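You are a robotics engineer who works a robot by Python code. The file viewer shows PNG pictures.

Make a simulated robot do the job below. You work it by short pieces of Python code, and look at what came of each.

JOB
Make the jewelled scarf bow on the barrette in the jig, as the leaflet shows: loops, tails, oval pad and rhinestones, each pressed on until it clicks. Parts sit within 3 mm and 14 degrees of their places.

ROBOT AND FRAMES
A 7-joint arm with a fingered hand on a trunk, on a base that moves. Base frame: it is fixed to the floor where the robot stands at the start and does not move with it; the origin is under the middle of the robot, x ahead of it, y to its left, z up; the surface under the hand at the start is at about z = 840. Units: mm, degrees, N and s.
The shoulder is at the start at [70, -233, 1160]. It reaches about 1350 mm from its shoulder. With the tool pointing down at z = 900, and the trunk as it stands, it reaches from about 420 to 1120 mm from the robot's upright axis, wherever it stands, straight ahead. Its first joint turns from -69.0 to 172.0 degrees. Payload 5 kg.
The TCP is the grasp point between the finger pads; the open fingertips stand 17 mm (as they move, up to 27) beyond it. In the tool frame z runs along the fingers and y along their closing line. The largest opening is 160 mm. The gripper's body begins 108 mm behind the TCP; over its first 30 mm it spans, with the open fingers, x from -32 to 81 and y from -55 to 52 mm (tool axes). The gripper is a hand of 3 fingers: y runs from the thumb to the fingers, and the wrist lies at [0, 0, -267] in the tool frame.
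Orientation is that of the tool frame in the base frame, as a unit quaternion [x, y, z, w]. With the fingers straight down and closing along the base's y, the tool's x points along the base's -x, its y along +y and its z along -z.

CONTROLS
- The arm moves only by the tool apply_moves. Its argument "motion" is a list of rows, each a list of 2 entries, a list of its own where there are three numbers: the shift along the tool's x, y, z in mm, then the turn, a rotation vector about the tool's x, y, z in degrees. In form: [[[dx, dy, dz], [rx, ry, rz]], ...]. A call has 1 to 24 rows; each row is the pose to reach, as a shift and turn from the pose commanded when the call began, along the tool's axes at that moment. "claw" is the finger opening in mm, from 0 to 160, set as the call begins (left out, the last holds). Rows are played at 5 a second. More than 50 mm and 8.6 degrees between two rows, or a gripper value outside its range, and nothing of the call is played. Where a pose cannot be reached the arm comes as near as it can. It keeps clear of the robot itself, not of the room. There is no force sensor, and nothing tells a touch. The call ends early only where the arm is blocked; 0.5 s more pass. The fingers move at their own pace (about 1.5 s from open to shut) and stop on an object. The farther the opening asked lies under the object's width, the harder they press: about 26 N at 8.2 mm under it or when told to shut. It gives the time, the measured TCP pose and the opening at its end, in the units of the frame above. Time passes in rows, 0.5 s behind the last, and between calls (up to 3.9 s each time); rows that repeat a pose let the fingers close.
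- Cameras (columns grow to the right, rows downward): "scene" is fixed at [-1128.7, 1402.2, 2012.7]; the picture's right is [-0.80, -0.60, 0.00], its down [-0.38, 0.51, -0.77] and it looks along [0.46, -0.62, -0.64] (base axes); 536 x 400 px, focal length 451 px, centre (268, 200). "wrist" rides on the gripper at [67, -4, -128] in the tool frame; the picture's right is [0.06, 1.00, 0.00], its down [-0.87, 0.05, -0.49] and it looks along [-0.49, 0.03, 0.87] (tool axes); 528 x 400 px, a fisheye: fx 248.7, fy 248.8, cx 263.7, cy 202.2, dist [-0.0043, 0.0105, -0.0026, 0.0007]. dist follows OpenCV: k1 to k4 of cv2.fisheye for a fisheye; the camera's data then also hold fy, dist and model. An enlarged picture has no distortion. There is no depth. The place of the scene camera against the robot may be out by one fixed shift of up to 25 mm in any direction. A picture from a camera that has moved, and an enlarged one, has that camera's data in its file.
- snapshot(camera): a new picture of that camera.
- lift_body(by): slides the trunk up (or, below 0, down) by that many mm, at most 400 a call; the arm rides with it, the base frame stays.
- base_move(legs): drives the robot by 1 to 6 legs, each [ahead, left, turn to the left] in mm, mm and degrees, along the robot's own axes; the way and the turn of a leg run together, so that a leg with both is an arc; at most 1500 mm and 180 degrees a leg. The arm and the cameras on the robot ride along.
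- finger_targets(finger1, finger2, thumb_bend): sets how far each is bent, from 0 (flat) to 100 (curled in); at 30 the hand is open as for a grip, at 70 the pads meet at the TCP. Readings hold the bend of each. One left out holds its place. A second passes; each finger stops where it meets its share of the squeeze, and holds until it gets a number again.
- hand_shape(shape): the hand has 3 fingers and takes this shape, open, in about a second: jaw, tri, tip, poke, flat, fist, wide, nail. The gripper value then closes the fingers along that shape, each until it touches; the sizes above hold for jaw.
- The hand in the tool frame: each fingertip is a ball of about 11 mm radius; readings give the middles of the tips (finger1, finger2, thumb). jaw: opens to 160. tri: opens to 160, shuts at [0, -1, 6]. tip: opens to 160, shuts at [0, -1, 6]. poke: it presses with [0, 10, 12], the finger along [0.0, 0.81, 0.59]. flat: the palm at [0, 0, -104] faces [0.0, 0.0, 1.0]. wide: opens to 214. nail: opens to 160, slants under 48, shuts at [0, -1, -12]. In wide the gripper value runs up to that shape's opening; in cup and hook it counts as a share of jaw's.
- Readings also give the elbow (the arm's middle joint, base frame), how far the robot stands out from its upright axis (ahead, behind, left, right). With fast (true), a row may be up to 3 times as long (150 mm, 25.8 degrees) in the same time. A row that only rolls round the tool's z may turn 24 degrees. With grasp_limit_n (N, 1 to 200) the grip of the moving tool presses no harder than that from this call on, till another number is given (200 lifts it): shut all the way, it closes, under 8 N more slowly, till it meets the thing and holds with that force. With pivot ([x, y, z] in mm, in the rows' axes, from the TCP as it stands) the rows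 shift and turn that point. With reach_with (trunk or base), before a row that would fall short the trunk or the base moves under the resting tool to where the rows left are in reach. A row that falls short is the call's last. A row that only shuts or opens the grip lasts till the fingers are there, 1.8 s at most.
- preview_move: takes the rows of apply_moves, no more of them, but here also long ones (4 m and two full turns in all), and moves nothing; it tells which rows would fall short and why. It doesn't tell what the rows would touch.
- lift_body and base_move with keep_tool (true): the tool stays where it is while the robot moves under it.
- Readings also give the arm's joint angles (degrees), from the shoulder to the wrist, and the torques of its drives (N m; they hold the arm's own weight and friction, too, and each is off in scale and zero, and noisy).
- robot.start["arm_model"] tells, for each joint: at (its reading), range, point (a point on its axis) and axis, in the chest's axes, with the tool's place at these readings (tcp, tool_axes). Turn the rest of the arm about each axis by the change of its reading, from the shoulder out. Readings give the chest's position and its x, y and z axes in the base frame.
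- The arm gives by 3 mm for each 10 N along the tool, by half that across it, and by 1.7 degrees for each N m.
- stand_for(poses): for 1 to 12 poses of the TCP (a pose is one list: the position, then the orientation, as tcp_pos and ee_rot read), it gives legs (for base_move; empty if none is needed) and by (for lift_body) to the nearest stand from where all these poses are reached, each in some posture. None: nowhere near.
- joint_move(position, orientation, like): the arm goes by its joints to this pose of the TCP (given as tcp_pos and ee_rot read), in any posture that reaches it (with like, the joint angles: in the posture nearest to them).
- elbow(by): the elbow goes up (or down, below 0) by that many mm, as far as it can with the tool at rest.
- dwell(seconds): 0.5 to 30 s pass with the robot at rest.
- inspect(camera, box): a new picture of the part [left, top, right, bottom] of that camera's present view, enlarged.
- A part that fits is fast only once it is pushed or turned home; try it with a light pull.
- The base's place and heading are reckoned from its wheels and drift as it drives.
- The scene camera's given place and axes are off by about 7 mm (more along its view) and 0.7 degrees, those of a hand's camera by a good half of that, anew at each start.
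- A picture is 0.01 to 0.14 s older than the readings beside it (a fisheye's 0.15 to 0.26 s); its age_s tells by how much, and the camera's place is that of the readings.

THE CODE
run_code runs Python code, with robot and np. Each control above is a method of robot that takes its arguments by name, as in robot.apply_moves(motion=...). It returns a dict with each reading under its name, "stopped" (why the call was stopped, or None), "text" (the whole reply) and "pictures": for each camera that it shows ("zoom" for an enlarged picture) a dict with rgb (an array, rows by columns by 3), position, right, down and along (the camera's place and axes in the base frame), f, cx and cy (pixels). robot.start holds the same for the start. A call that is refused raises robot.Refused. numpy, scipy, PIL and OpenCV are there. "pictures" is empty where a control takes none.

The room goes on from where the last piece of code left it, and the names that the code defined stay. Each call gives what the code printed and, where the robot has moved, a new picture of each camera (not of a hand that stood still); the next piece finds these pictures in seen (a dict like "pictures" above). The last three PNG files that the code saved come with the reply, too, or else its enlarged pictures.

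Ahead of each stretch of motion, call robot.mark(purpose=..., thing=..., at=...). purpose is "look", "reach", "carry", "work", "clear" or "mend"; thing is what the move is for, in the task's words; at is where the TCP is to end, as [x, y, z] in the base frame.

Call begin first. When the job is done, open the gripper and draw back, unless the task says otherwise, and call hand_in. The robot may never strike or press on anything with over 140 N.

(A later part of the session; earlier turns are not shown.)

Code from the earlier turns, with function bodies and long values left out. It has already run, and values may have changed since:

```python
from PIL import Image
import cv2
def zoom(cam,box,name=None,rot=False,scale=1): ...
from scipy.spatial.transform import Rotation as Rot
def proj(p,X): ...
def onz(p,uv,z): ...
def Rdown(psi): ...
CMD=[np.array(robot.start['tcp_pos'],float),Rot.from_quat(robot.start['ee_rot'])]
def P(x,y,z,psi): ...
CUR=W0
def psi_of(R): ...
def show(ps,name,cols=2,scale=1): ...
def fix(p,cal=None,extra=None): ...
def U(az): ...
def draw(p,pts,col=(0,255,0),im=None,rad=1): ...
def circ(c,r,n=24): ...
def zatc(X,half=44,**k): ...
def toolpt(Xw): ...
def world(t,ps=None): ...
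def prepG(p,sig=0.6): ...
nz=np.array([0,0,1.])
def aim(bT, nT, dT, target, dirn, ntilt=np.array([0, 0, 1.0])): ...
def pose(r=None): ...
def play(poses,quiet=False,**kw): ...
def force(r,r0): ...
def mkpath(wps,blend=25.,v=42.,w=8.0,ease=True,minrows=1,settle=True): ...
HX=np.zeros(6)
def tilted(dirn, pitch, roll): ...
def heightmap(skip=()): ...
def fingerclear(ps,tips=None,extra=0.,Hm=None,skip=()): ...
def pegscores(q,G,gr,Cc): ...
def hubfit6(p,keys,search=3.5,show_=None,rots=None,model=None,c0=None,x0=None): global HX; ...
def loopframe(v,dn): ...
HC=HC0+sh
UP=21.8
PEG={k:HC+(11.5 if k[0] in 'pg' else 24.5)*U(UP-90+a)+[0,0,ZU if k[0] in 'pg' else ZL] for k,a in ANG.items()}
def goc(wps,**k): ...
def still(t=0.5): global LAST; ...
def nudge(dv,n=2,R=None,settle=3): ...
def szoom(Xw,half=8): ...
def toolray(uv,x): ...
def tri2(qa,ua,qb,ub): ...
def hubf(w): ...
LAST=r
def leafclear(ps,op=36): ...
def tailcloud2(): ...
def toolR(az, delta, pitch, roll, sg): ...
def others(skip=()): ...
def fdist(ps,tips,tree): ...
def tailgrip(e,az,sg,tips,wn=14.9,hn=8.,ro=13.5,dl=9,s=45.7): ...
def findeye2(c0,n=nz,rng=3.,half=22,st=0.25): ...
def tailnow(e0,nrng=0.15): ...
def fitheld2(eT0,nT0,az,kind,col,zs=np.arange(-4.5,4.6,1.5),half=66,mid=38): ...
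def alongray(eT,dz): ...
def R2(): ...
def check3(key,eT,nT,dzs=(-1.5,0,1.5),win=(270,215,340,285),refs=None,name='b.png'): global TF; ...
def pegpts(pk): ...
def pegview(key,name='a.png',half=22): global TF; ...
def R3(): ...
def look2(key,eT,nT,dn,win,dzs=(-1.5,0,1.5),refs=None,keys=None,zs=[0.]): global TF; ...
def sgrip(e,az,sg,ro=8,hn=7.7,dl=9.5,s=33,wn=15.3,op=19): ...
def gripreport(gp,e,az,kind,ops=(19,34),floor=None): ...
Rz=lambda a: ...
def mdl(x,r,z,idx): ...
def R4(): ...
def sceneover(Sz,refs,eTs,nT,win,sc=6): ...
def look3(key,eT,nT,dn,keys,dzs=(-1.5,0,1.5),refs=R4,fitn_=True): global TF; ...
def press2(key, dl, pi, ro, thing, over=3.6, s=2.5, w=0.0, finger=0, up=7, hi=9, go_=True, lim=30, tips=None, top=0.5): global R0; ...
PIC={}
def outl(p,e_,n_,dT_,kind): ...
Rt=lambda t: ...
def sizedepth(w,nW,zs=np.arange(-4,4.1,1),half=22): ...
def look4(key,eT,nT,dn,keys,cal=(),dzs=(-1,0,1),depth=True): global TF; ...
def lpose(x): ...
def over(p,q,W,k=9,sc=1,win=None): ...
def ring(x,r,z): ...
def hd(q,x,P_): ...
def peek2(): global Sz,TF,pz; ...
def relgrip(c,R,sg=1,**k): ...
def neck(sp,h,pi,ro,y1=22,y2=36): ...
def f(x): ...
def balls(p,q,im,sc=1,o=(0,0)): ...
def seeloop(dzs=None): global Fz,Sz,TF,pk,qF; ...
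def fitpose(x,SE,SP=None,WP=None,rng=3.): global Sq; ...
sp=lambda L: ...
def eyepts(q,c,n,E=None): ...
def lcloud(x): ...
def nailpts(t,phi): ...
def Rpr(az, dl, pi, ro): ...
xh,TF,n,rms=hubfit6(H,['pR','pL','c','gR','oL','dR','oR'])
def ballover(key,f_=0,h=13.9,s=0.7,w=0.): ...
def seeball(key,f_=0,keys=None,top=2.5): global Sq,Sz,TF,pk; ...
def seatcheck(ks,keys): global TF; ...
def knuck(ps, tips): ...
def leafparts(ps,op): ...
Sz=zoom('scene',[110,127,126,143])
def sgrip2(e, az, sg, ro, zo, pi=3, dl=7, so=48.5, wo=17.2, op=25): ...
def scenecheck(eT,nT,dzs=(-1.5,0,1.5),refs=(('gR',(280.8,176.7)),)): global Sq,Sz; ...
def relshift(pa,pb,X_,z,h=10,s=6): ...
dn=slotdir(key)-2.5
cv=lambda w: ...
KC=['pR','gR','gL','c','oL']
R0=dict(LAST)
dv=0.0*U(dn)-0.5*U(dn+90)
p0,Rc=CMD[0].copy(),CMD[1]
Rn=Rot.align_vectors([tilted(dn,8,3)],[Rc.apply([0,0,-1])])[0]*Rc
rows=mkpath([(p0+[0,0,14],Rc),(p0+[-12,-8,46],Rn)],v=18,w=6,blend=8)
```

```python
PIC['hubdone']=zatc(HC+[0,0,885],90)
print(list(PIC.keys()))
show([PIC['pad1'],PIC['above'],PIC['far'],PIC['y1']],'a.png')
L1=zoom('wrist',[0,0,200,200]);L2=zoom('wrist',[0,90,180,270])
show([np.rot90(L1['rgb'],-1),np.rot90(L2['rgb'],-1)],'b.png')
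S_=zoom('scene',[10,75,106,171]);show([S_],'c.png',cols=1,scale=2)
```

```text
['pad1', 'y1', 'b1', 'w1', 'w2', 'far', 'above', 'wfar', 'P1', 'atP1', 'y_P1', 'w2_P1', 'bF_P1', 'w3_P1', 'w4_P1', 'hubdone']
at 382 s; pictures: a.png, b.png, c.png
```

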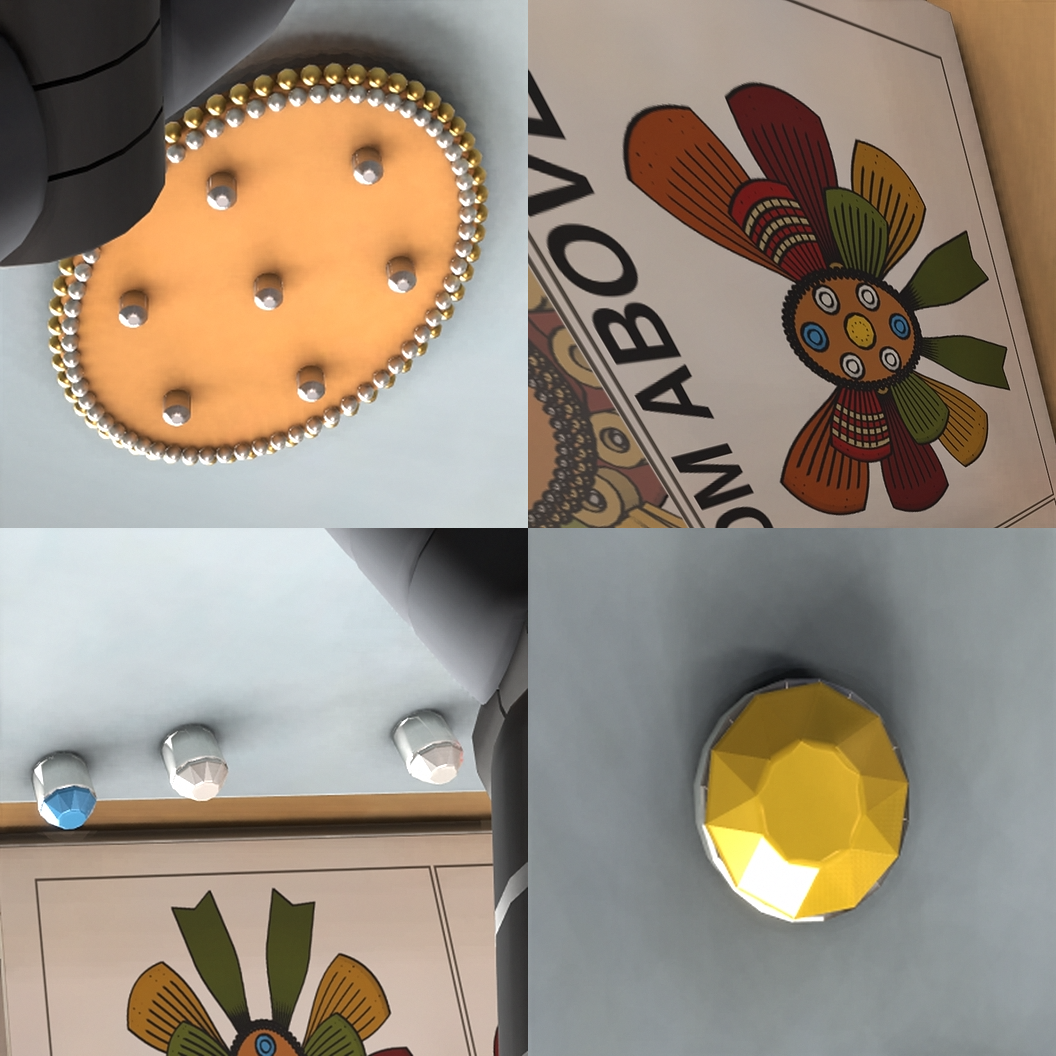

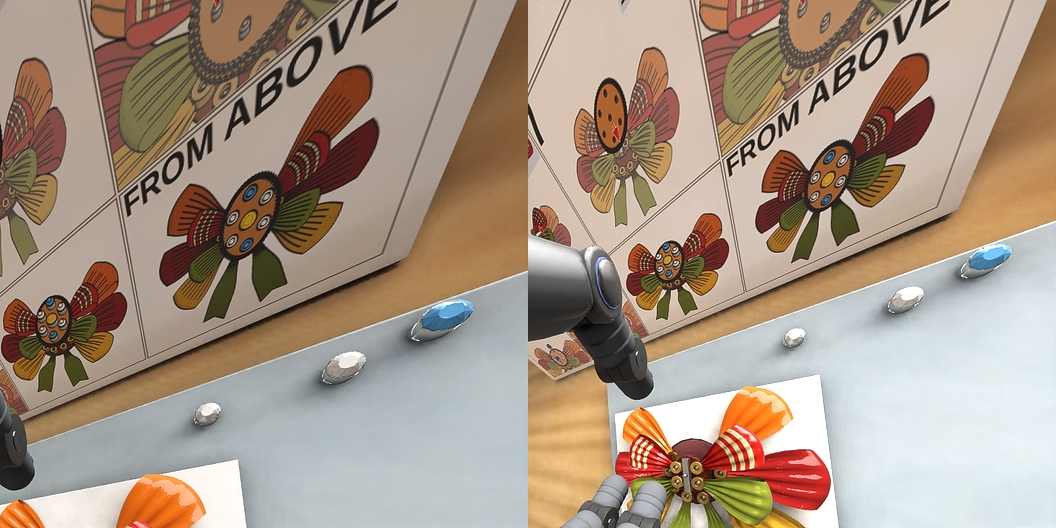

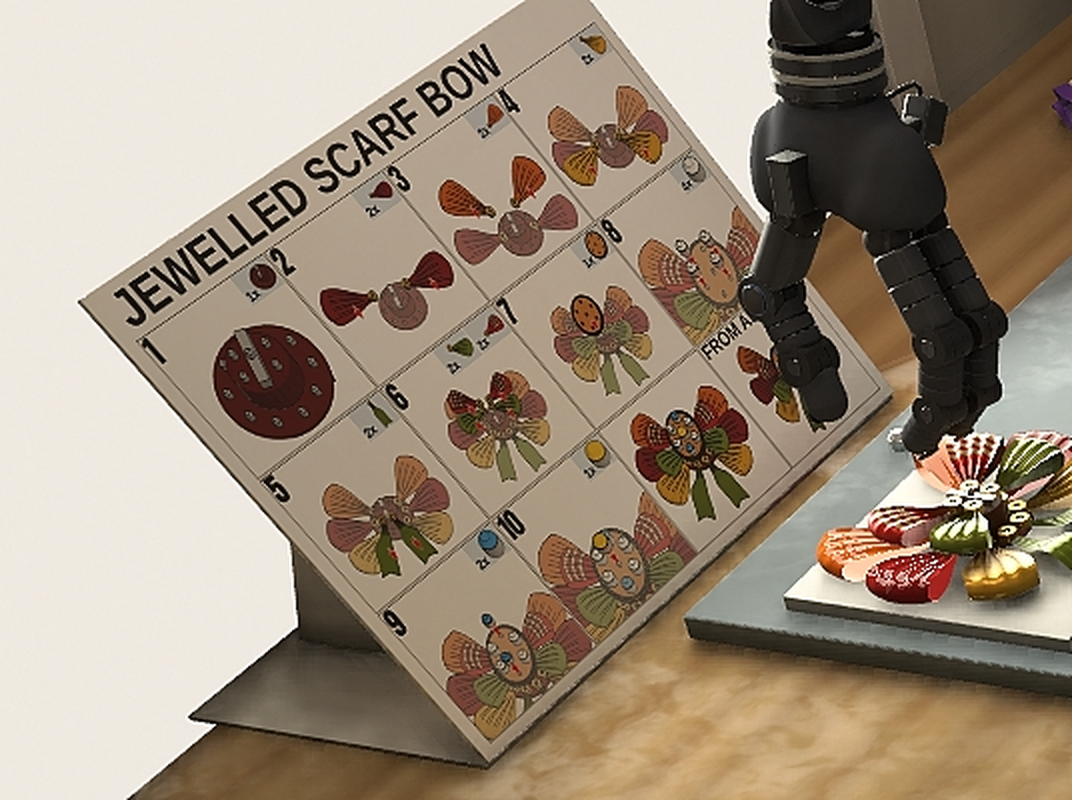

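```python
A=szoom([708,125,862],10);Bs=szoom([543,182,862],5);Cs=szoom([578,70,862],5)
show([A,Bs,Cs],'a.png',cols=3)
```

```text
at 382 s; pictures: a.png
```

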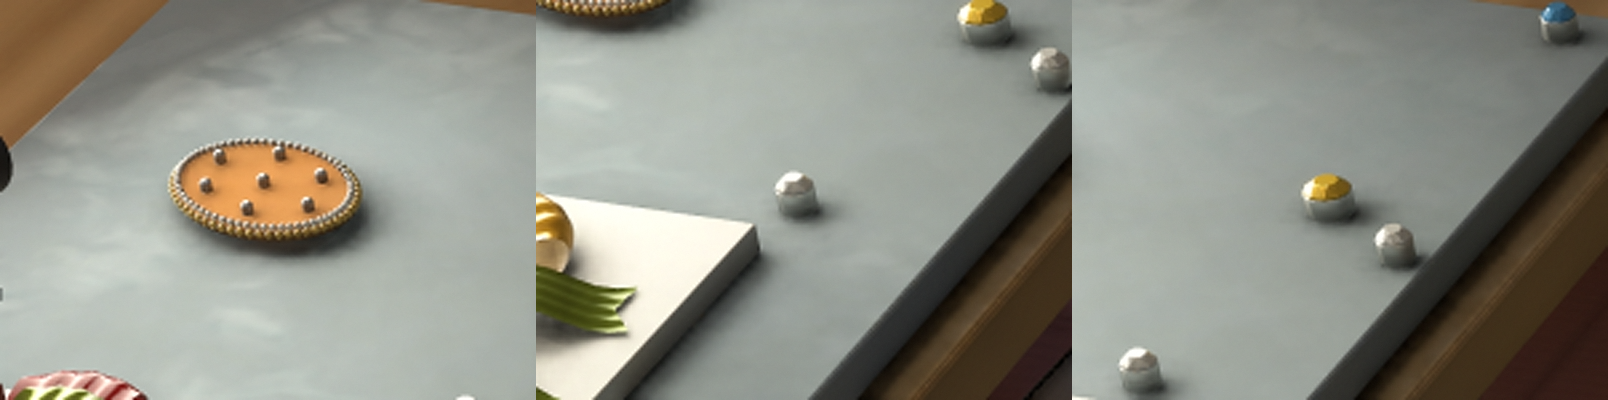

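```python
q1=fix(PIC['pad1']);uv1=dict(c=(269,298),T=(368,172),B=(177,414),a=(221,197),b=(402,281),d=(133,315),f=(311,391))
W1={k:onz(q1,v,869.6) for k,v in uv1.items()}
for k,v in W1.items():print(k,np.round(v,1),np.round(v-W1['c'],1))
ax=W1['T']-W1['B'];print(np.degrees(np.arctan2(ax[1],ax[0])),np.linalg.norm(ax),q1['position'])
ax=W1['b']-W1['d'];print(np.degrees(np.arctan2(ax[1],ax[0])),np.linalg.norm(ax))
ax=W1['a']-W1['f'];print(np.degrees(np.arctan2(ax[1],ax[0])),np.linalg.norm(ax))
```

```text
c [705.9 123.2 869.6] [0. 0. 0.]
T [681.4 125.5 869.6] [-24.4   2.3   0. ]
B [730.3 120.8 869.6] [24.5 -2.4  0. ]
a [693.  109.7 869.6] [-12.8 -13.5   0. ]
b [695.8 138.7 869.6] [-10.1  15.5   0. ]
d [715.9 107.5 869.6] [ 10.1 -15.7   0. ]
f [718.9 136.5 869.6] [13.1 13.3  0. ]
174.5001353737797 49.10244746464517 [ 582.8462951    52.90714162 1036.8860454 ]
122.80036517227015 37.16510286641905
-133.94896217325785 37.31699914103952
at 382 s; pictures: none, as the robot has not moved
```

```python
PC=W1['c'].copy();pa=174.5
hp=P(*(PC[:2]-1.7*U(pa)[:2]),898,pa+90)
robot.mark(purpose='reach',thing='oval pad',at=[float(hp[0][0]),float(hp[0][1]),877.])
goc([(hp[0]+[-3,12,42],hp[1]),hp],v=34,blend=35,claw=88,lim=12);still()
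Fz=zatc(PC,80);PIC['pad2']=Fz
show([draw(Fz,np.array(list(W1.values())),rad=2),balls(Fz,fix(Fz),Fz['rgb'].copy())],'a.png')
```

```text
t 384.4 tcp [708.3 122.1 898.3] psi -95.7 err [-0.4  1.9  0.1] rot err [-0.03 -0.05 -0.14] w 87.7 stop None
  tips [[15.4, 53.5, 6.1], [-15.1, 54.2, 7.3], [-0.1, -56.1, 4.9]] bend [48.0, 48.0, 48.0]
  q [124.2, 30.2, -125.3, 114.0, -63.3, 19.5, 16.5] tq [43.15, -2.49, 14.8, -6.78, -0.31, 0.21, 0.31]
at 385 s; pictures: scene, wrist, a.png
```

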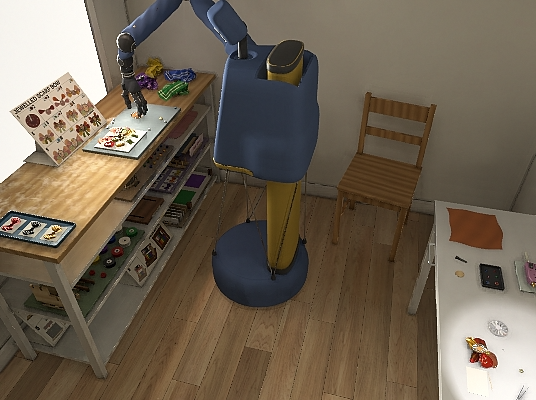

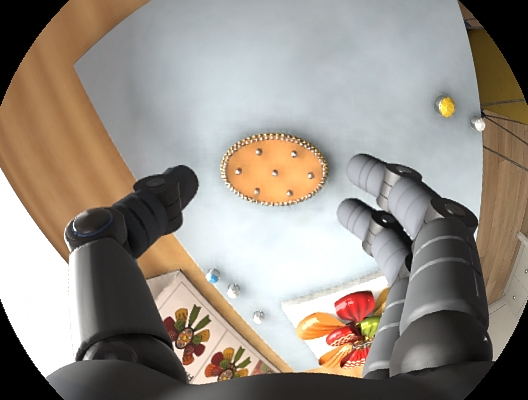

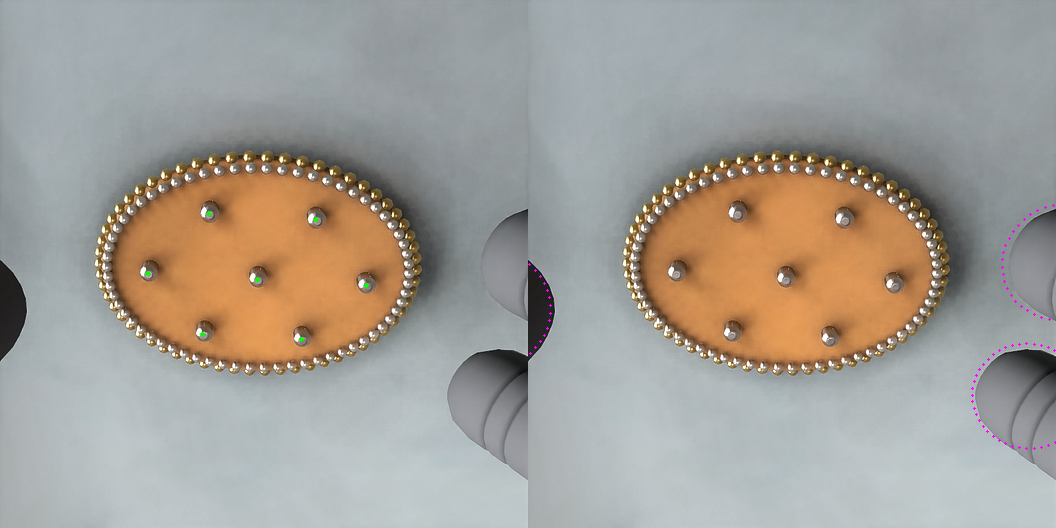

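```python
Z2=zatc(PC-[0,0,4],58);PIC['pad3']=Z2;q2=fix(Z2)
PADM={'c':(0,0),'T':(24.55,0),'B':(-24.55,0),'a':(11.5,14.6),'b':(11.5,-14.6),'d':(-11.5,14.6),'f':(-11.5,-14.6)}
def padmodel(c,az):return {k:np.array(c)+u*U(az)+v*U(az+90) for k,(u,v) in PADM.items()}
PG=padmodel(PC,pa);x,TP,n,rms=hubfit6(Z2,list(PG),model=PG,c0=PC,rots=[-1,0,1],search=2);print(np.round(x,2),rms)
def ell(c,az,a,b,z,n=120):
    t=np.linspace(0,2*np.pi,n,endpoint=False);return np.r_[c[:2],0]+np.outer(a*np.cos(t),U(az))+np.outer(b*np.sin(t),U(az+90))+[0,0,z]
c_=TP(PC)
big=lambda p,s=2:dict(p,rgb=cv2.resize(p['rgb'],None,fx=s,fy=s,interpolation=cv2.INTER_CUBIC),f=p['f']*s,cx=p['cx']*s+(s-1)/2,cy=p['cy']*s+(s-1)/2)
Zb=big(Z2);im=draw(Zb,ell(c_,pa+x[5],33.8,22.8,866),(255,0,0));im=draw(Zb,ell(c_,pa+x[5],35.8,24.8,863),(0,0,255),im)
Image.fromarray(im).save('a.png')
Zb=big(PIC['pad1']);im=draw(Zb,ell(PC,pa,33.8,22.8,866),(255,0,0));im=draw(Zb,ell(PC,pa,35.8,24.8,863),(0,0,255),im)
Image.fromarray(im).save('b.png')
show([szoom(PC,5)],'c.png',cols=1,scale=2.5)
```

```text
[-0.18  0.04  0.66 -0.62  0.34  0.18] 0.22312333473011736
at 385 s; pictures: a.png, b.png, c.png
```

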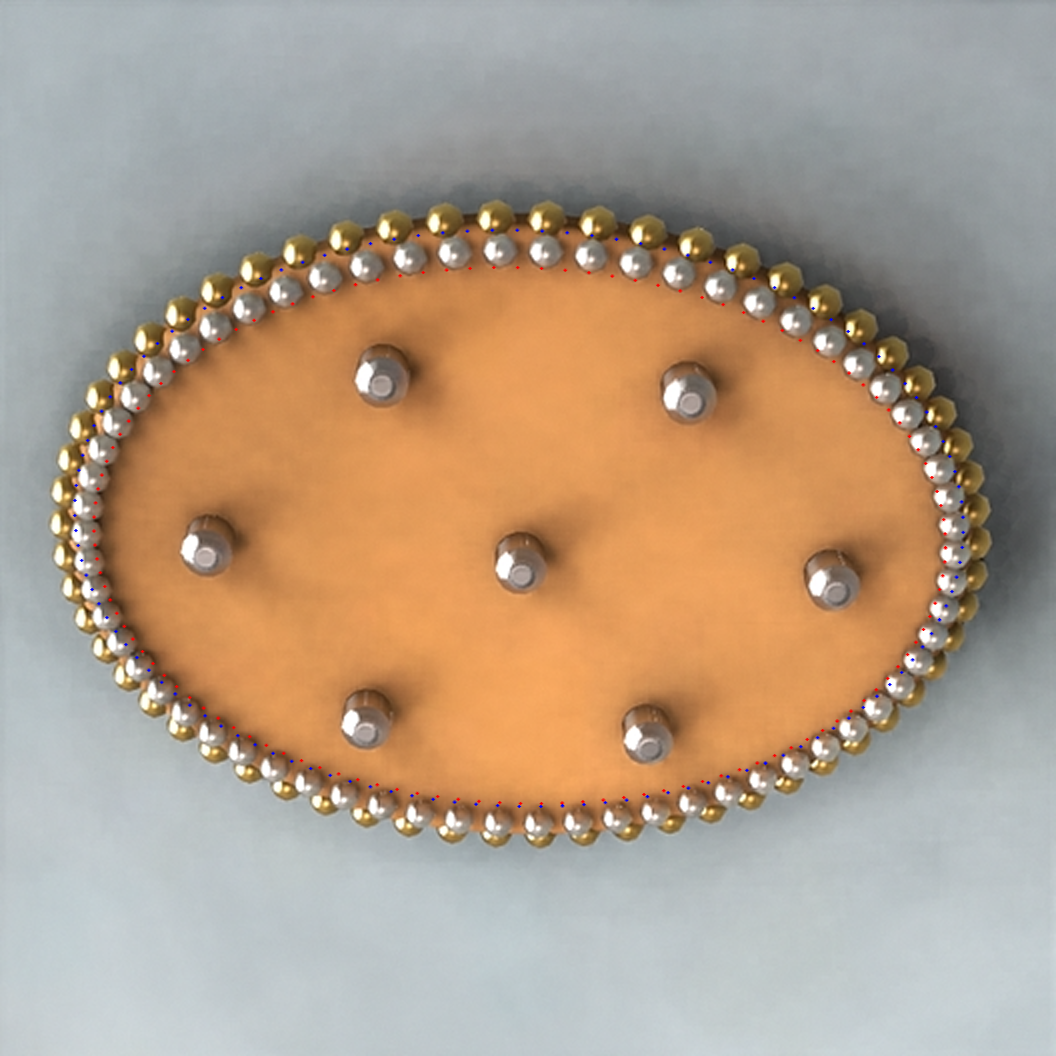

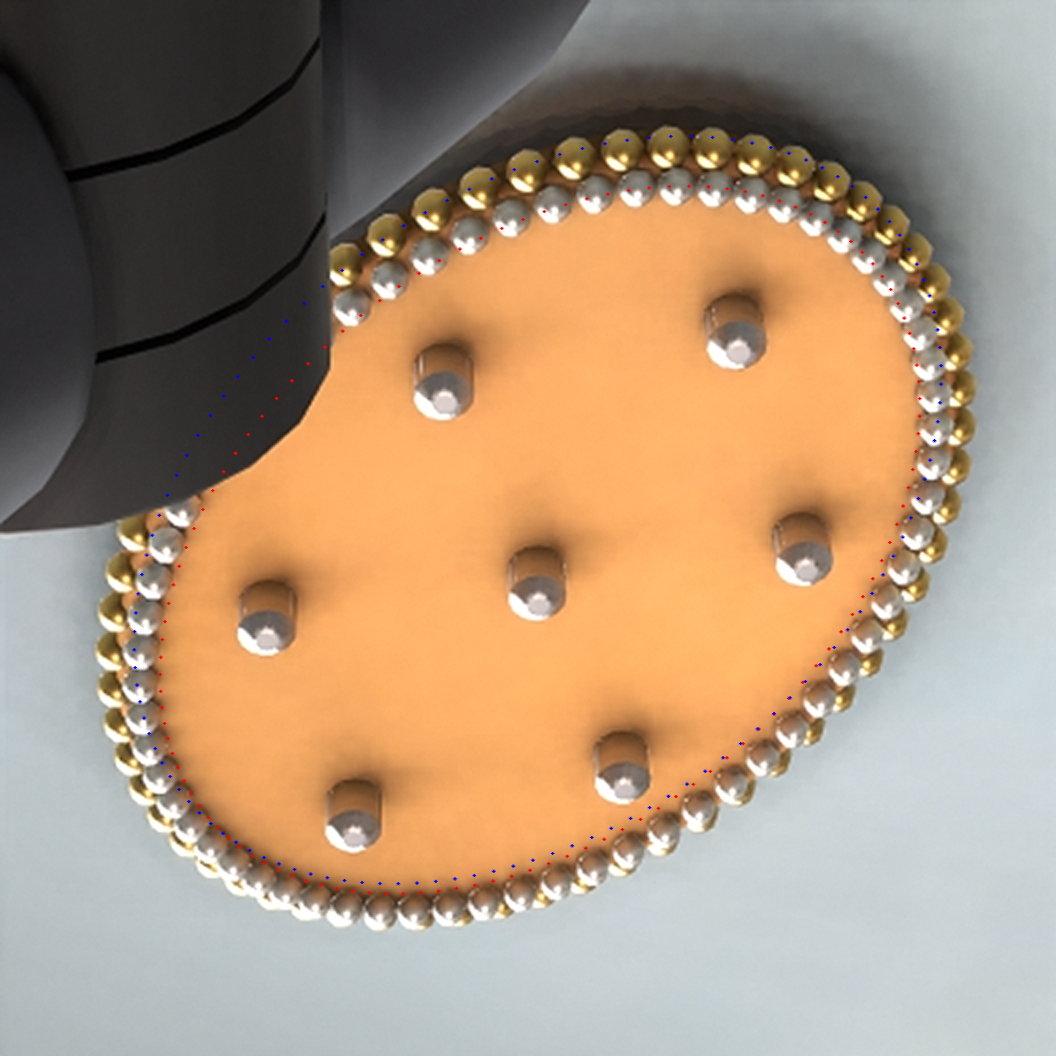

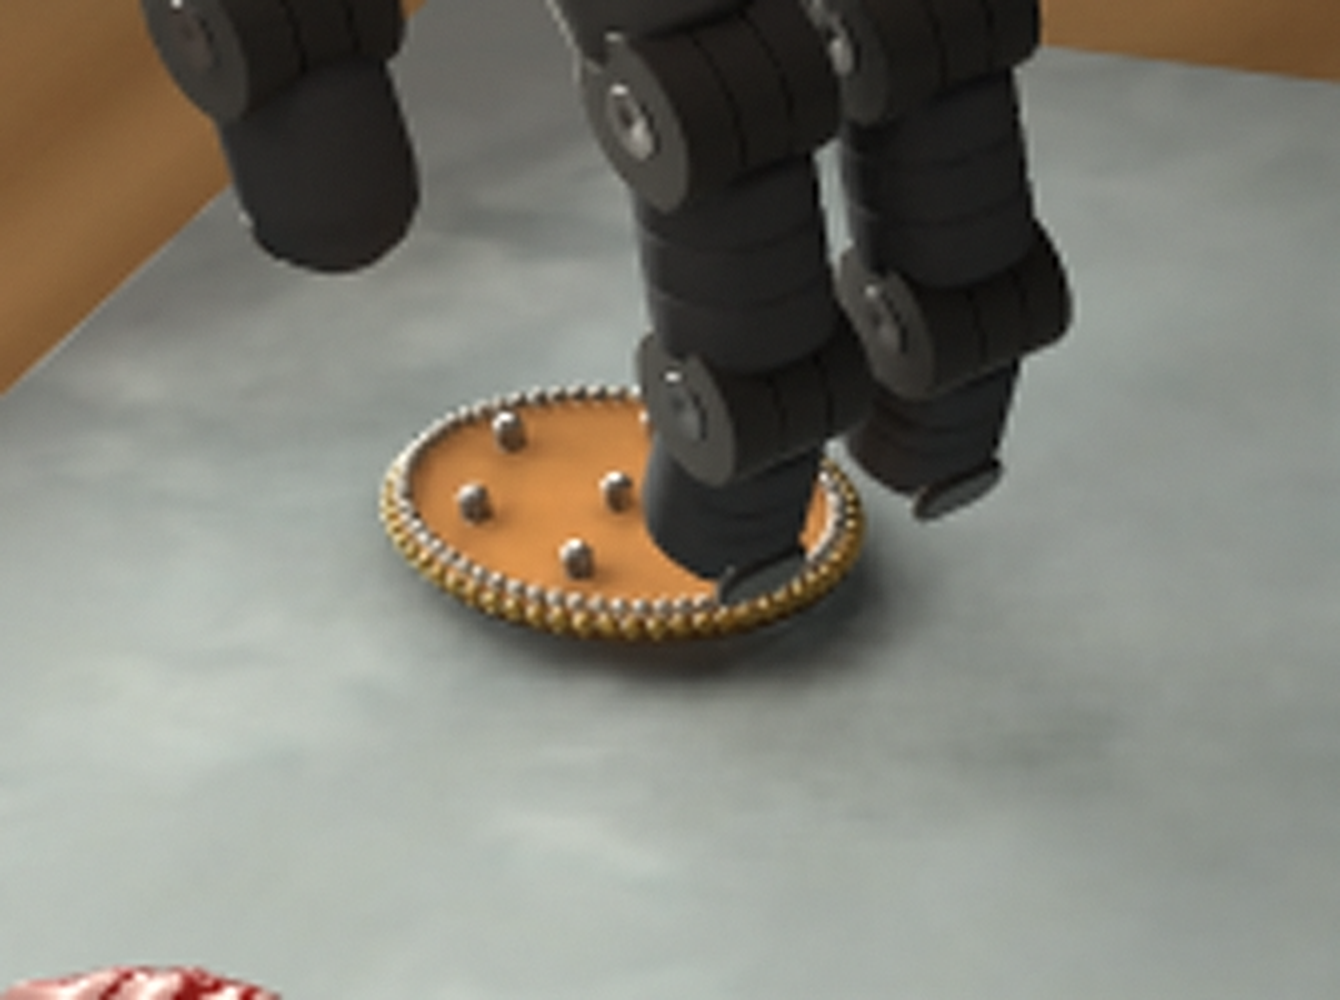

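```python
pa2=pa+x[5];Rg=Rot.from_rotvec(np.radians(0.6)*U(pa2+90))*Rdown(pa2+90)
print([np.round(Rg.apply(t),1) for t in ([15,44,6.3+12.6],[0,-45,4.9+12.8])])
Rg=Rot.from_rotvec(-np.radians(0.6)*U(pa2+90))*Rdown(pa2+90)
print([np.round(Rg.apply(t),1) for t in ([15,44,6.3+12.6],[0,-45,4.9+12.8])])
gp=(np.r_[c_[:2]-1.9*U(pa2)[:2],876.2],Rg)
R0=dict(LAST);goc([(gp[0]+[0,0,4],Rg),gp],v=8,w=5,blend=3);play([(CMD[0]-[0,0,0.002],CMD[1])],quiet=True);print('force',force(LAST,R0),CMD[0])
Z3=zatc(PC-[0,0,4],80);x3,TP,n,rms=hubfit6(Z3,list(PG),model=PG,c0=PC,rots=[-1,0,1],search=2);print(np.round(x3,2),rms,toolpt(TP(PC)))
show([Z3,szoom(PC,6)],'a.png')
```

```text
[array([-45. , -10.9, -19.4]), array([ 45. ,  -4.2, -17.2])]
[array([-45.4, -10.8, -18.4]), array([ 44.6,  -4.2, -18.2])]
t 386.3 tcp [707.9 123.1 875.5] psi -95.8 err [-0.2  2.3 -1.1] rot err [ 0.15 -0.22  0.26] w 87.8 stop None
  tips [[15.4, 53.5, 6.1], [-15.1, 54.2, 7.3], [-0.1, -56.1, 4.9]] bend [48.0, 48.0, 48.0]
  q [122.2, 30.2, -125.5, 113.5, -62.6, 18.6, 16.2] tq [44.34, -2.35, 15.08, -5.59, -0.56, 0.15, 0.08]
force [-0.2  0.5  0.6] [708.07964655 120.77262194 876.56789241]
[ 0.56 -0.69  1.92 -0.07  0.36 -0.04] 0.22601137371579041 [0.68502299 1.97742323 5.68727157]
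at 387 s; pictures: scene, wrist, a.png
```

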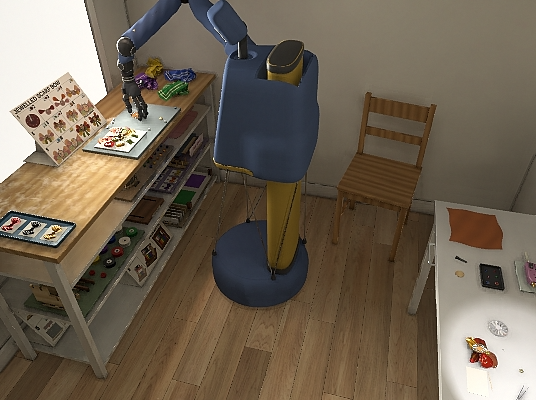

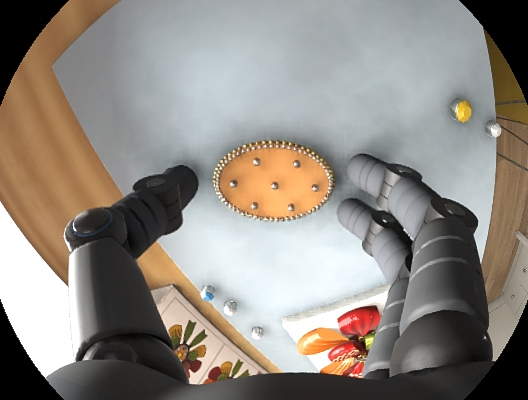

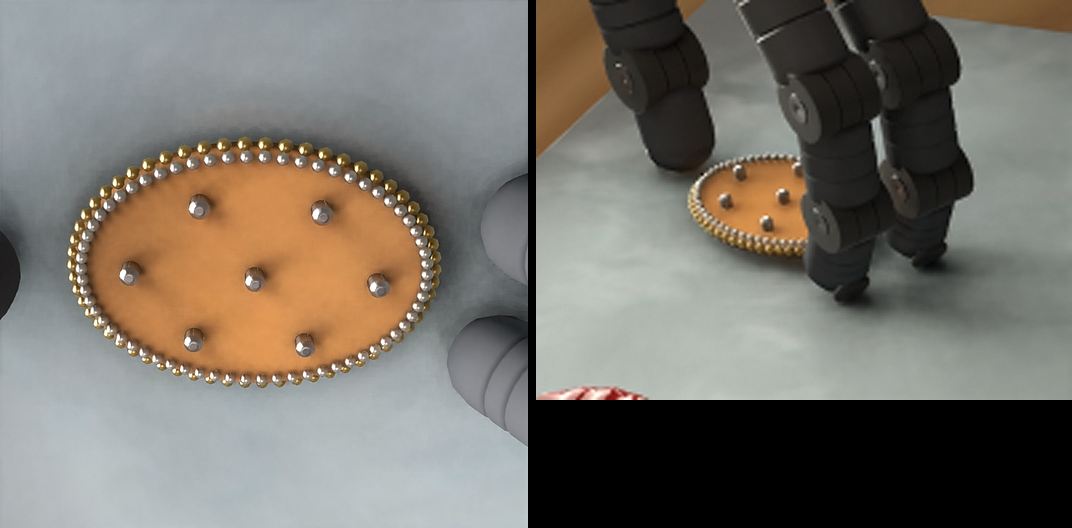

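```python
r=play([(CMD[0]-[0,0,0.3],CMD[1])],claw=0,grasp_limit_n=8);still(0.6)
print('force',force(LAST,R0),LAST['gripper_width'],LAST['fingertips'])
def padfit(c0,az0,half=62,search=3,rots=(-3,0,3),show_=None):
    Z=zatc(np.array(c0)-[0,0,4],half);PG=padmodel(c0,az0);x,TP,n,rms=hubfit6(Z,list(PG),model=PG,c0=np.array(c0),rots=list(rots),search=search)
    return Z,x,{k:TP(v) for k,v in PG.items()},rms
Z4,x4,PW,rms=padfit(PC,pa);print(np.round(x4,2),rms,toolpt(PW['c']));cT=toolpt(PW['c'])
show([Z4,szoom(PC,6)],'a.png')
```

```text
t 387.3 tcp [708.1 122.6 875.7] psi -95.8 err [ 0.   1.8 -0.6] rot err [ 0.22 -0.31  0.26] w 75.1 stop None
  tips [[15.1, 46.9, 6.7], [-15.0, 49.0, 7.6], [0.3, -50.3, 5.3]] bend [52.0, 51.0, 51.0]
  q [122.3, 30.2, -125.5, 113.5, -62.6, 18.5, 16.2] tq [44.11, -3.58, 14.42, -2.87, -0.34, 0.22, 0.08]
force [0.8 0.5 2. ] 62.0 [[14.7, 40.0, 7.4], [-15.2, 41.4, 6.9], [0.2, -45.5, 4.4]]
[ 2.48 -0.4   1.7   0.2   0.57  0.63] 0.3019818312886176 [-0.16883024  0.71966293  6.27460239]
at 388 s; pictures: scene, wrist, a.png
```

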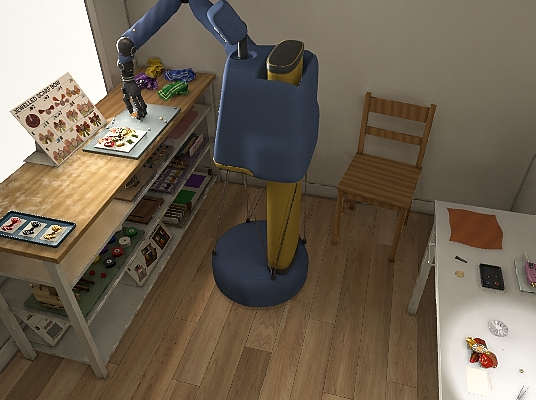

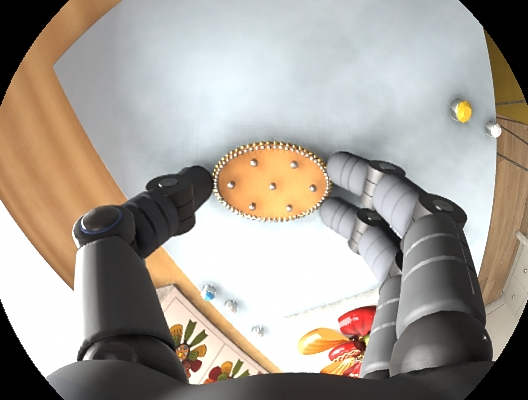

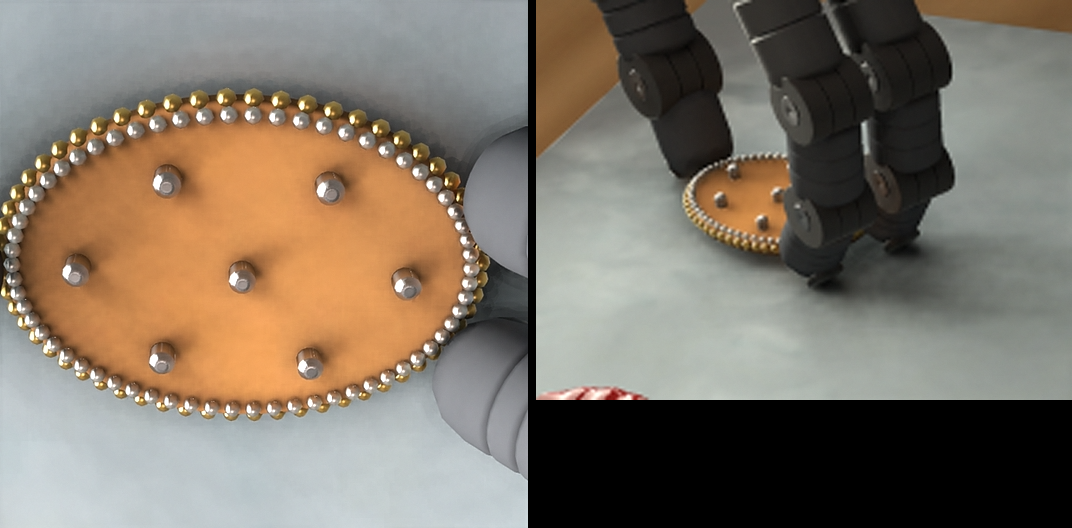

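```python
robot.mark(purpose='carry',thing='oval pad',at=[float(HC[0]),float(HC[1]),908.])
p0,Rc=CMD[0].copy(),CMD[1]
play([(p0+[0,0,z],Rc) for z in (0.8,2,4,8,12,14,14.002,14.004)]);print('force',force(LAST,R0))
Z4,x4,PW,rms=padfit(world(cT),psi_of(pose()[1])-90+0.8,half=66);print(np.round(x4,2),rms,toolpt(PW['c']))
show([Z4,szoom(world(cT),6)],'a.png')
```

```text
t 389.7 tcp [706.5 124.  889.7] psi -95.8 err [-1.6  3.2 -0.6] rot err [ 0.15 -0.22  0.26] w 61.4 stop None
  tips [[15.8, 38.8, 6.2], [-15.2, 39.1, 5.8], [-0.4, -44.3, 4.8]] bend [56.0, 56.0, 54.0]
  q [123.1, 30.3, -124.9, 113.5, -63.4, 19.6, 16.2] tq [44.5, -3.94, 15.5, -6.68, -0.36, 0.09, 0.29]
force [ 0.   0.3 -0.1]
[ 0.61  0.01  0.1  -0.3   0.96  0.09] 0.29621813768148836 [-0.24373061  0.11236887  6.16599678]
at 390 s; pictures: scene, wrist, a.png
```

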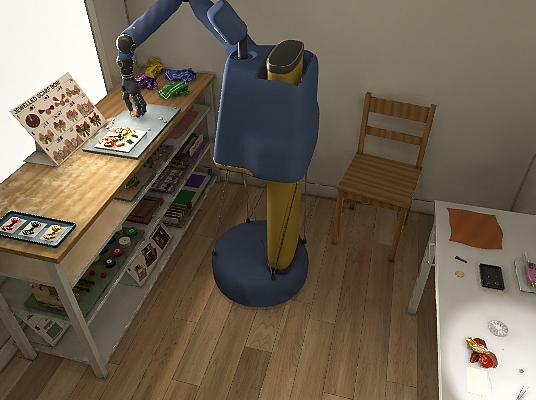

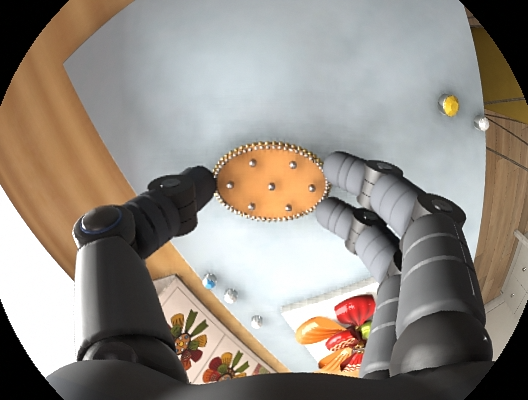

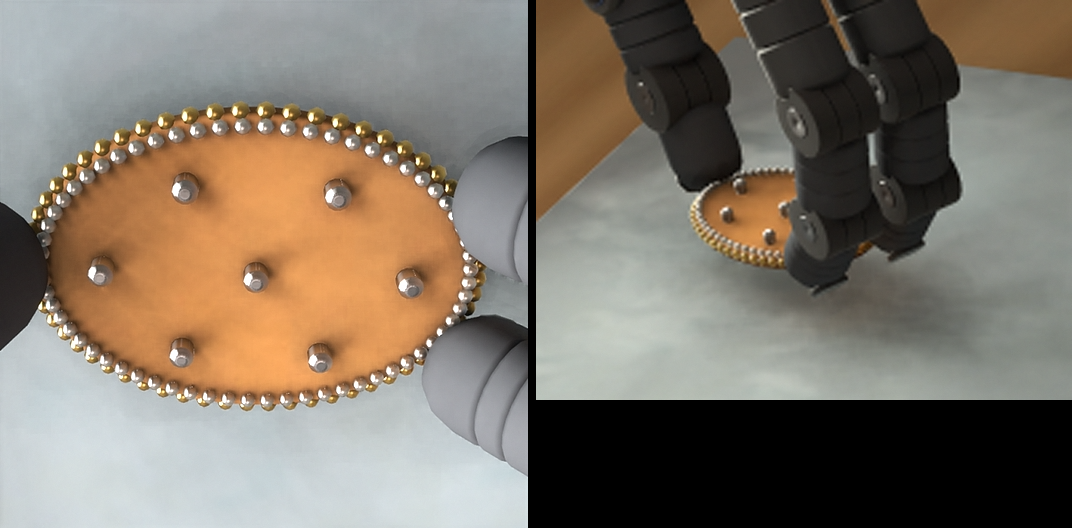

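```python
SH=zoom('scene',[110,127,126,143]);TF0=TF
refs={'pR':(240.6,171.1),'gR':(279.9,176.9),'pL':(209.1,202.1),'gL':(248.4,207.9)}
for k,uv in refs.items():print(k,np.round(np.array(uv)-proj(SH,TF(PEG[k])+[0,0,1.0])[0],1))
print('c',np.array((242.6,178.9))-proj(SH,TF(PEG['c']))[0])
Rr=pose()[1];pT={k:toolpt(v) for k,v in PW.items()};cT=pT['c'];nTp=Rr.inv().apply(nz);dTp=pT['T']-pT['B'];dTp/=np.linalg.norm(dTp);print(cT,nTp,dTp)
bT=cT-12.4*nTp;azp=UP+180+HX[5]
tp=aim(bT,nTp,dTp,TF(PEG['c'])-[0,0,4.65],azp);Hm=heightmap();print(tp[0],psi_of(tp[1]),fingerclear(tp,Hm=Hm),fingerclear(tp,Hm=Hm,extra=5),leafclear(tp,62))
hp=aim(bT,nTp,dTp,TF(PEG['c'])+[0,0,6],azp)
p_,R_=pose();wps=[(p_+[-6,12,46],R_),(hp[0]+[0,0,18],hp[1]),hp]
goc(wps,v=26,w=4,blend=22);still()
Z4,x4,PW,rms=padfit(world(cT),azp,half=66);print(np.round(x4,2),rms,toolpt(PW['c']))
show([zatc(HC+[0,0,880]+20*U(UP-90),70),zoom('scene',[110,127,126,143])],'a.png')
```

```text
pR [32.1 69.3]
gR [32.5 69.1]
pL [33.4 69.3]
gL [33.6 69. ]
c [34.03310114 70.93176945]
[-0.24373061  0.11236887  6.16599678] [-0.00167215  0.01092416 -0.99993893] [ 0.01541998  0.99986688 -0.00533383]
[600.55824677 334.71183004 907.63754505] -69.55314802887371 [16.9 17.9 22.2] [15.2 16.4 22.2] 115.4
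t 392.7 tcp [603.1 334.2 918.6] psi -69.5 err [-0.1  2.3 -0.4] rot err [-0.13 -0.39 -0.04] w 61.4 stop None
  tips [[15.8, 38.8, 6.2], [-15.2, 39.1, 5.8], [-0.4, -44.3, 4.8]] bend [56.0, 56.0, 54.0]
  q [122.4, 9.4, -117.3, 105.6, -60.6, 25.6, 5.9] tq [45.81, 4.88, 14.81, -7.98, -0.38, 0.04, 0.16]
[ 0.02 -0.05  0.18 -1.3  -0.32  0.09] 0.26377256246354935 [-0.19113648  0.11200886  5.98646326]
at 393 s; pictures: scene, wrist, a.png
```

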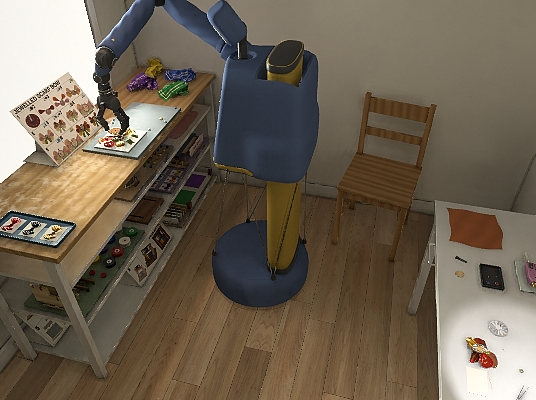

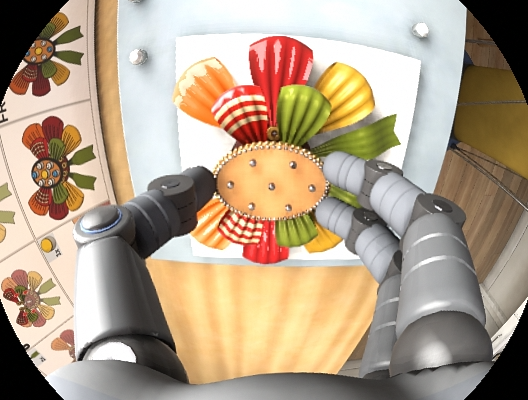

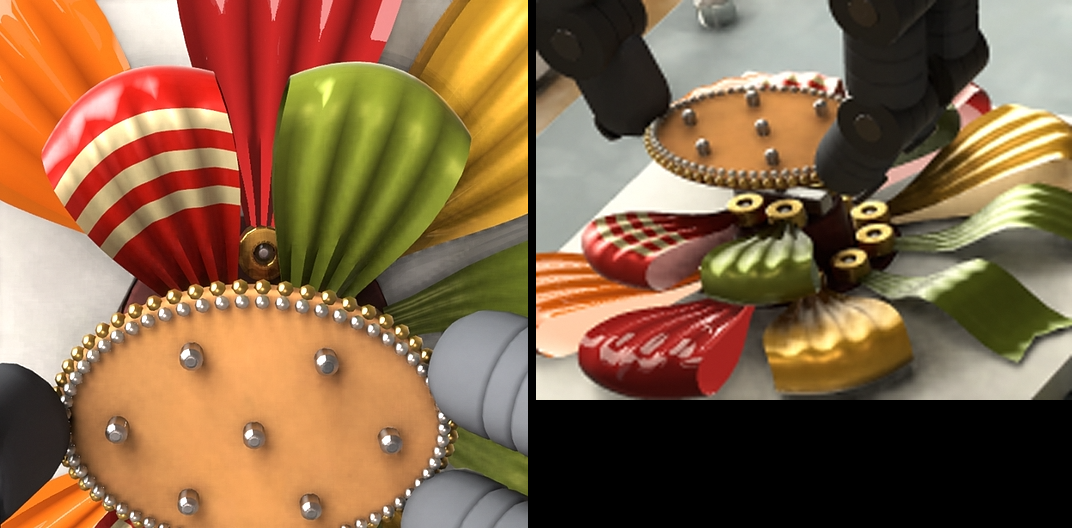

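```python
def findpeg(X0,rng=3.,half=20):
    p=zatc(X0,half);q=fix(p);im=p['rgb'].astype(np.float32);G=prepG(p,1.2)
    gr=cv2.GaussianBlur(np.clip((im[...,1]+im[...,2])/2/(im[...,0]+8),0,1),(0,0),1.2)
    g=np.arange(-rng,rng+.01,0.1);C=np.array([[u,v,0] for u in g for v in g])+X0;s=pegscores(q,G,gr,C);c=C[np.argmax(s)]
    g=np.arange(-.12,.121,0.03);C=np.array([[u,v,0] for u in g for v in g])+c;s=pegscores(q,G,gr,C);c=C[np.argmax(s)]
    return c,p,draw(p,pegpts(c))
def padlook(rng=3.):
    global PW,Sz,TFp
    Z4,x4,PW,rms=padfit(world(cT),azp,half=66,search=1.5,rots=(-1,0,1));print('pad',np.round(toolpt(PW['c']),2),np.round(x4,2),round(rms,2))
    c,p,iv=findpeg(TF0(PEG['dR'])+[pose()[0][0]-CMD[0][0]+0.2,pose()[0][1]-CMD[0][1]-2.3,0],rng=rng);o=fix(CUR)['position'];Sz=zoom('scene',[110,127,126,143]);ims=[]
    for dz in (-1.5,0,1.5):
        d=o+(c-o)*(c[2]+dz-o[2])/(c[2]-o[2])-TF0(PEG['dR']);T_=lambda Y:TF0(Y)+d
        off=np.mean([np.array(refs[k])-proj(Sz,T_(PEG[k])+[0,0,1.])[0] for k in ('pL','gL','pR','gR')],0)
        u0,v0=150,70;im=cv2.resize(Sz['rgb'][v0:v0+160,u0:u0+150],None,fx=3.5,fy=3.5,interpolation=cv2.INTER_CUBIC);im=(255*(im/255.)**0.8).astype(np.uint8)
        pts=np.vstack([pegpts(v) for v in PW.values()]+[circ(T_(PEG[k])+[0,0,1.],5.4) for k in ('pL','gL')])
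        for a,b in (proj(Sz,pts)+off-[u0,v0]+0.5)*3.5:cv2.circle(im,(int(a),int(b)),0,(0,255,0),-1)
        ims.append(im);b=PW['c']-12.4*pose()[1].apply(nTp);print(dz,'hole minus peg (right, up, z)',loopframe(b-T_(PEG['c']),UP-90))
    show(ims,'b.png',cols=3);show([iv,Z4],'a.png')
padlook()
```

```text
pad [-0.17  0.14  5.96] [ 0.   -0.07  0.21 -1.22 -0.55 -0.01] 0.22
-1.5 hole minus peg (right, up, z) [0.91 1.61 6.77]
0 hole minus peg (right, up, z) [0.55 1.54 5.27]
1.5 hole minus peg (right, up, z) [0.19 1.46 3.77]
at 393 s; pictures: b.png, a.png
```

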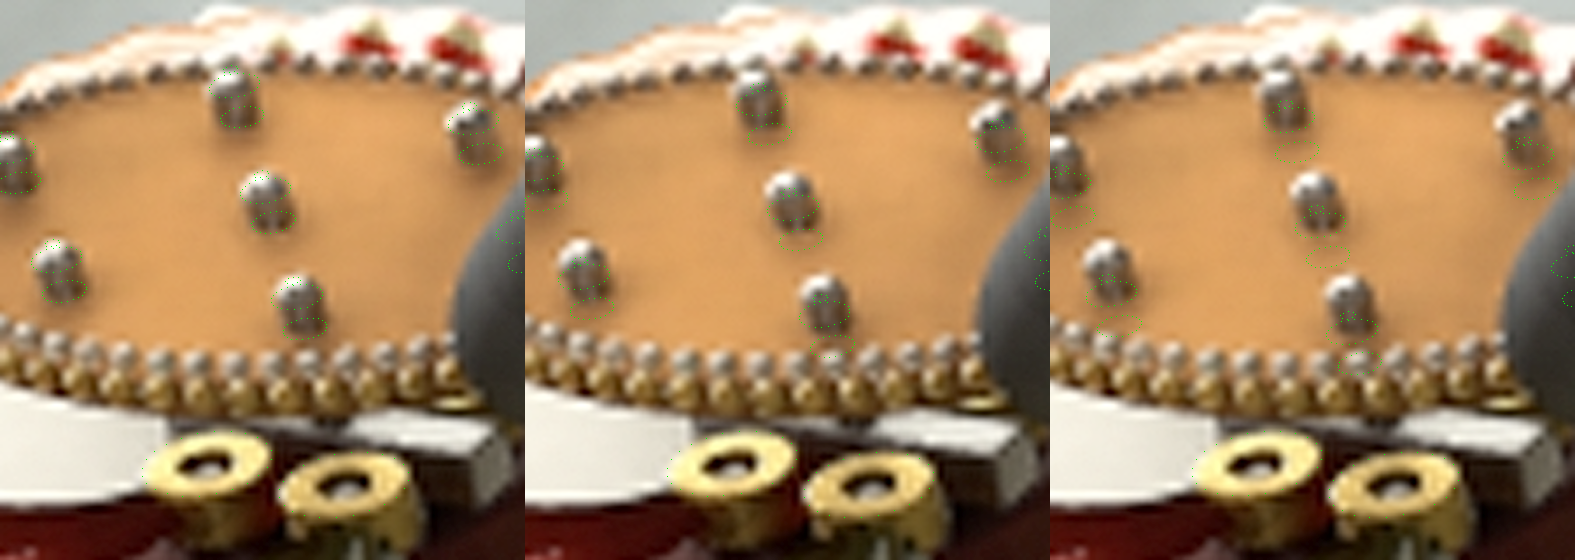

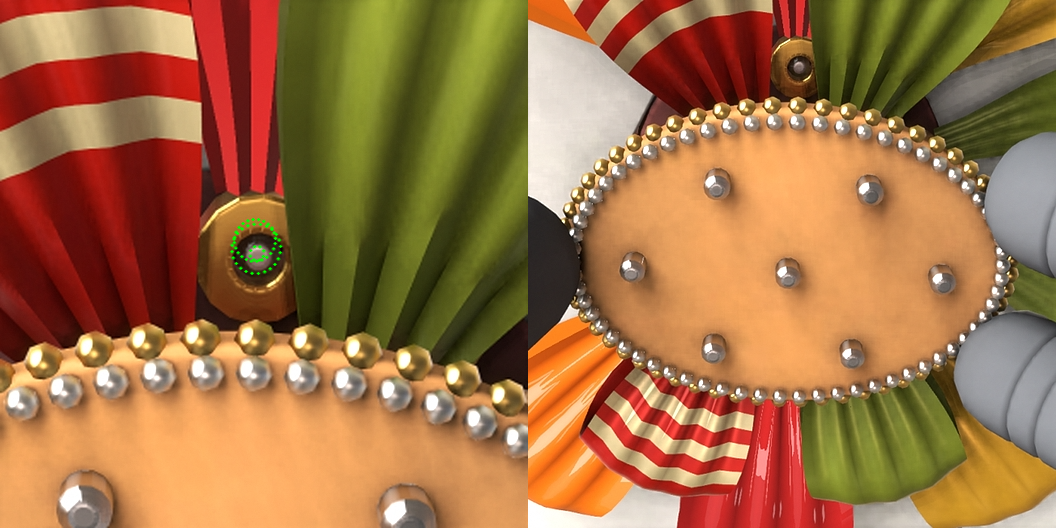

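```python
nudge(-0.85*U(UP-90)-1.6*U(UP)+[0,0,-4.6],n=2,settle=3)
padlook()
```

```text
t 394.3 tcp [600.6 334.1 915.2] psi -69.4 err [-0.8  2.   0.8] rot err [-0.03 -0.04 -0.13] w 61.4 stop None
  tips [[15.8, 38.8, 6.2], [-15.2, 39.1, 5.8], [-0.4, -44.3, 4.8]] bend [56.0, 56.0, 54.0]
  q [122.2, 9.1, -117.4, 105.8, -60.8, 25.2, 6.2] tq [45.67, 4.73, 14.59, -8.72, -0.22, 0.36, -0.19]
pad [-0.18  0.13  5.97] [ 0.01 -0.07  0.2  -1.23 -0.46  0.03] 0.22
-1.5 hole minus peg (right, up, z) [ 0.3  -0.11  3.92]
0 hole minus peg (right, up, z) [-0.06 -0.17  2.42]
1.5 hole minus peg (right, up, z) [-0.41 -0.24  0.92]
at 394 s; pictures: scene, wrist, b.png, a.png
```

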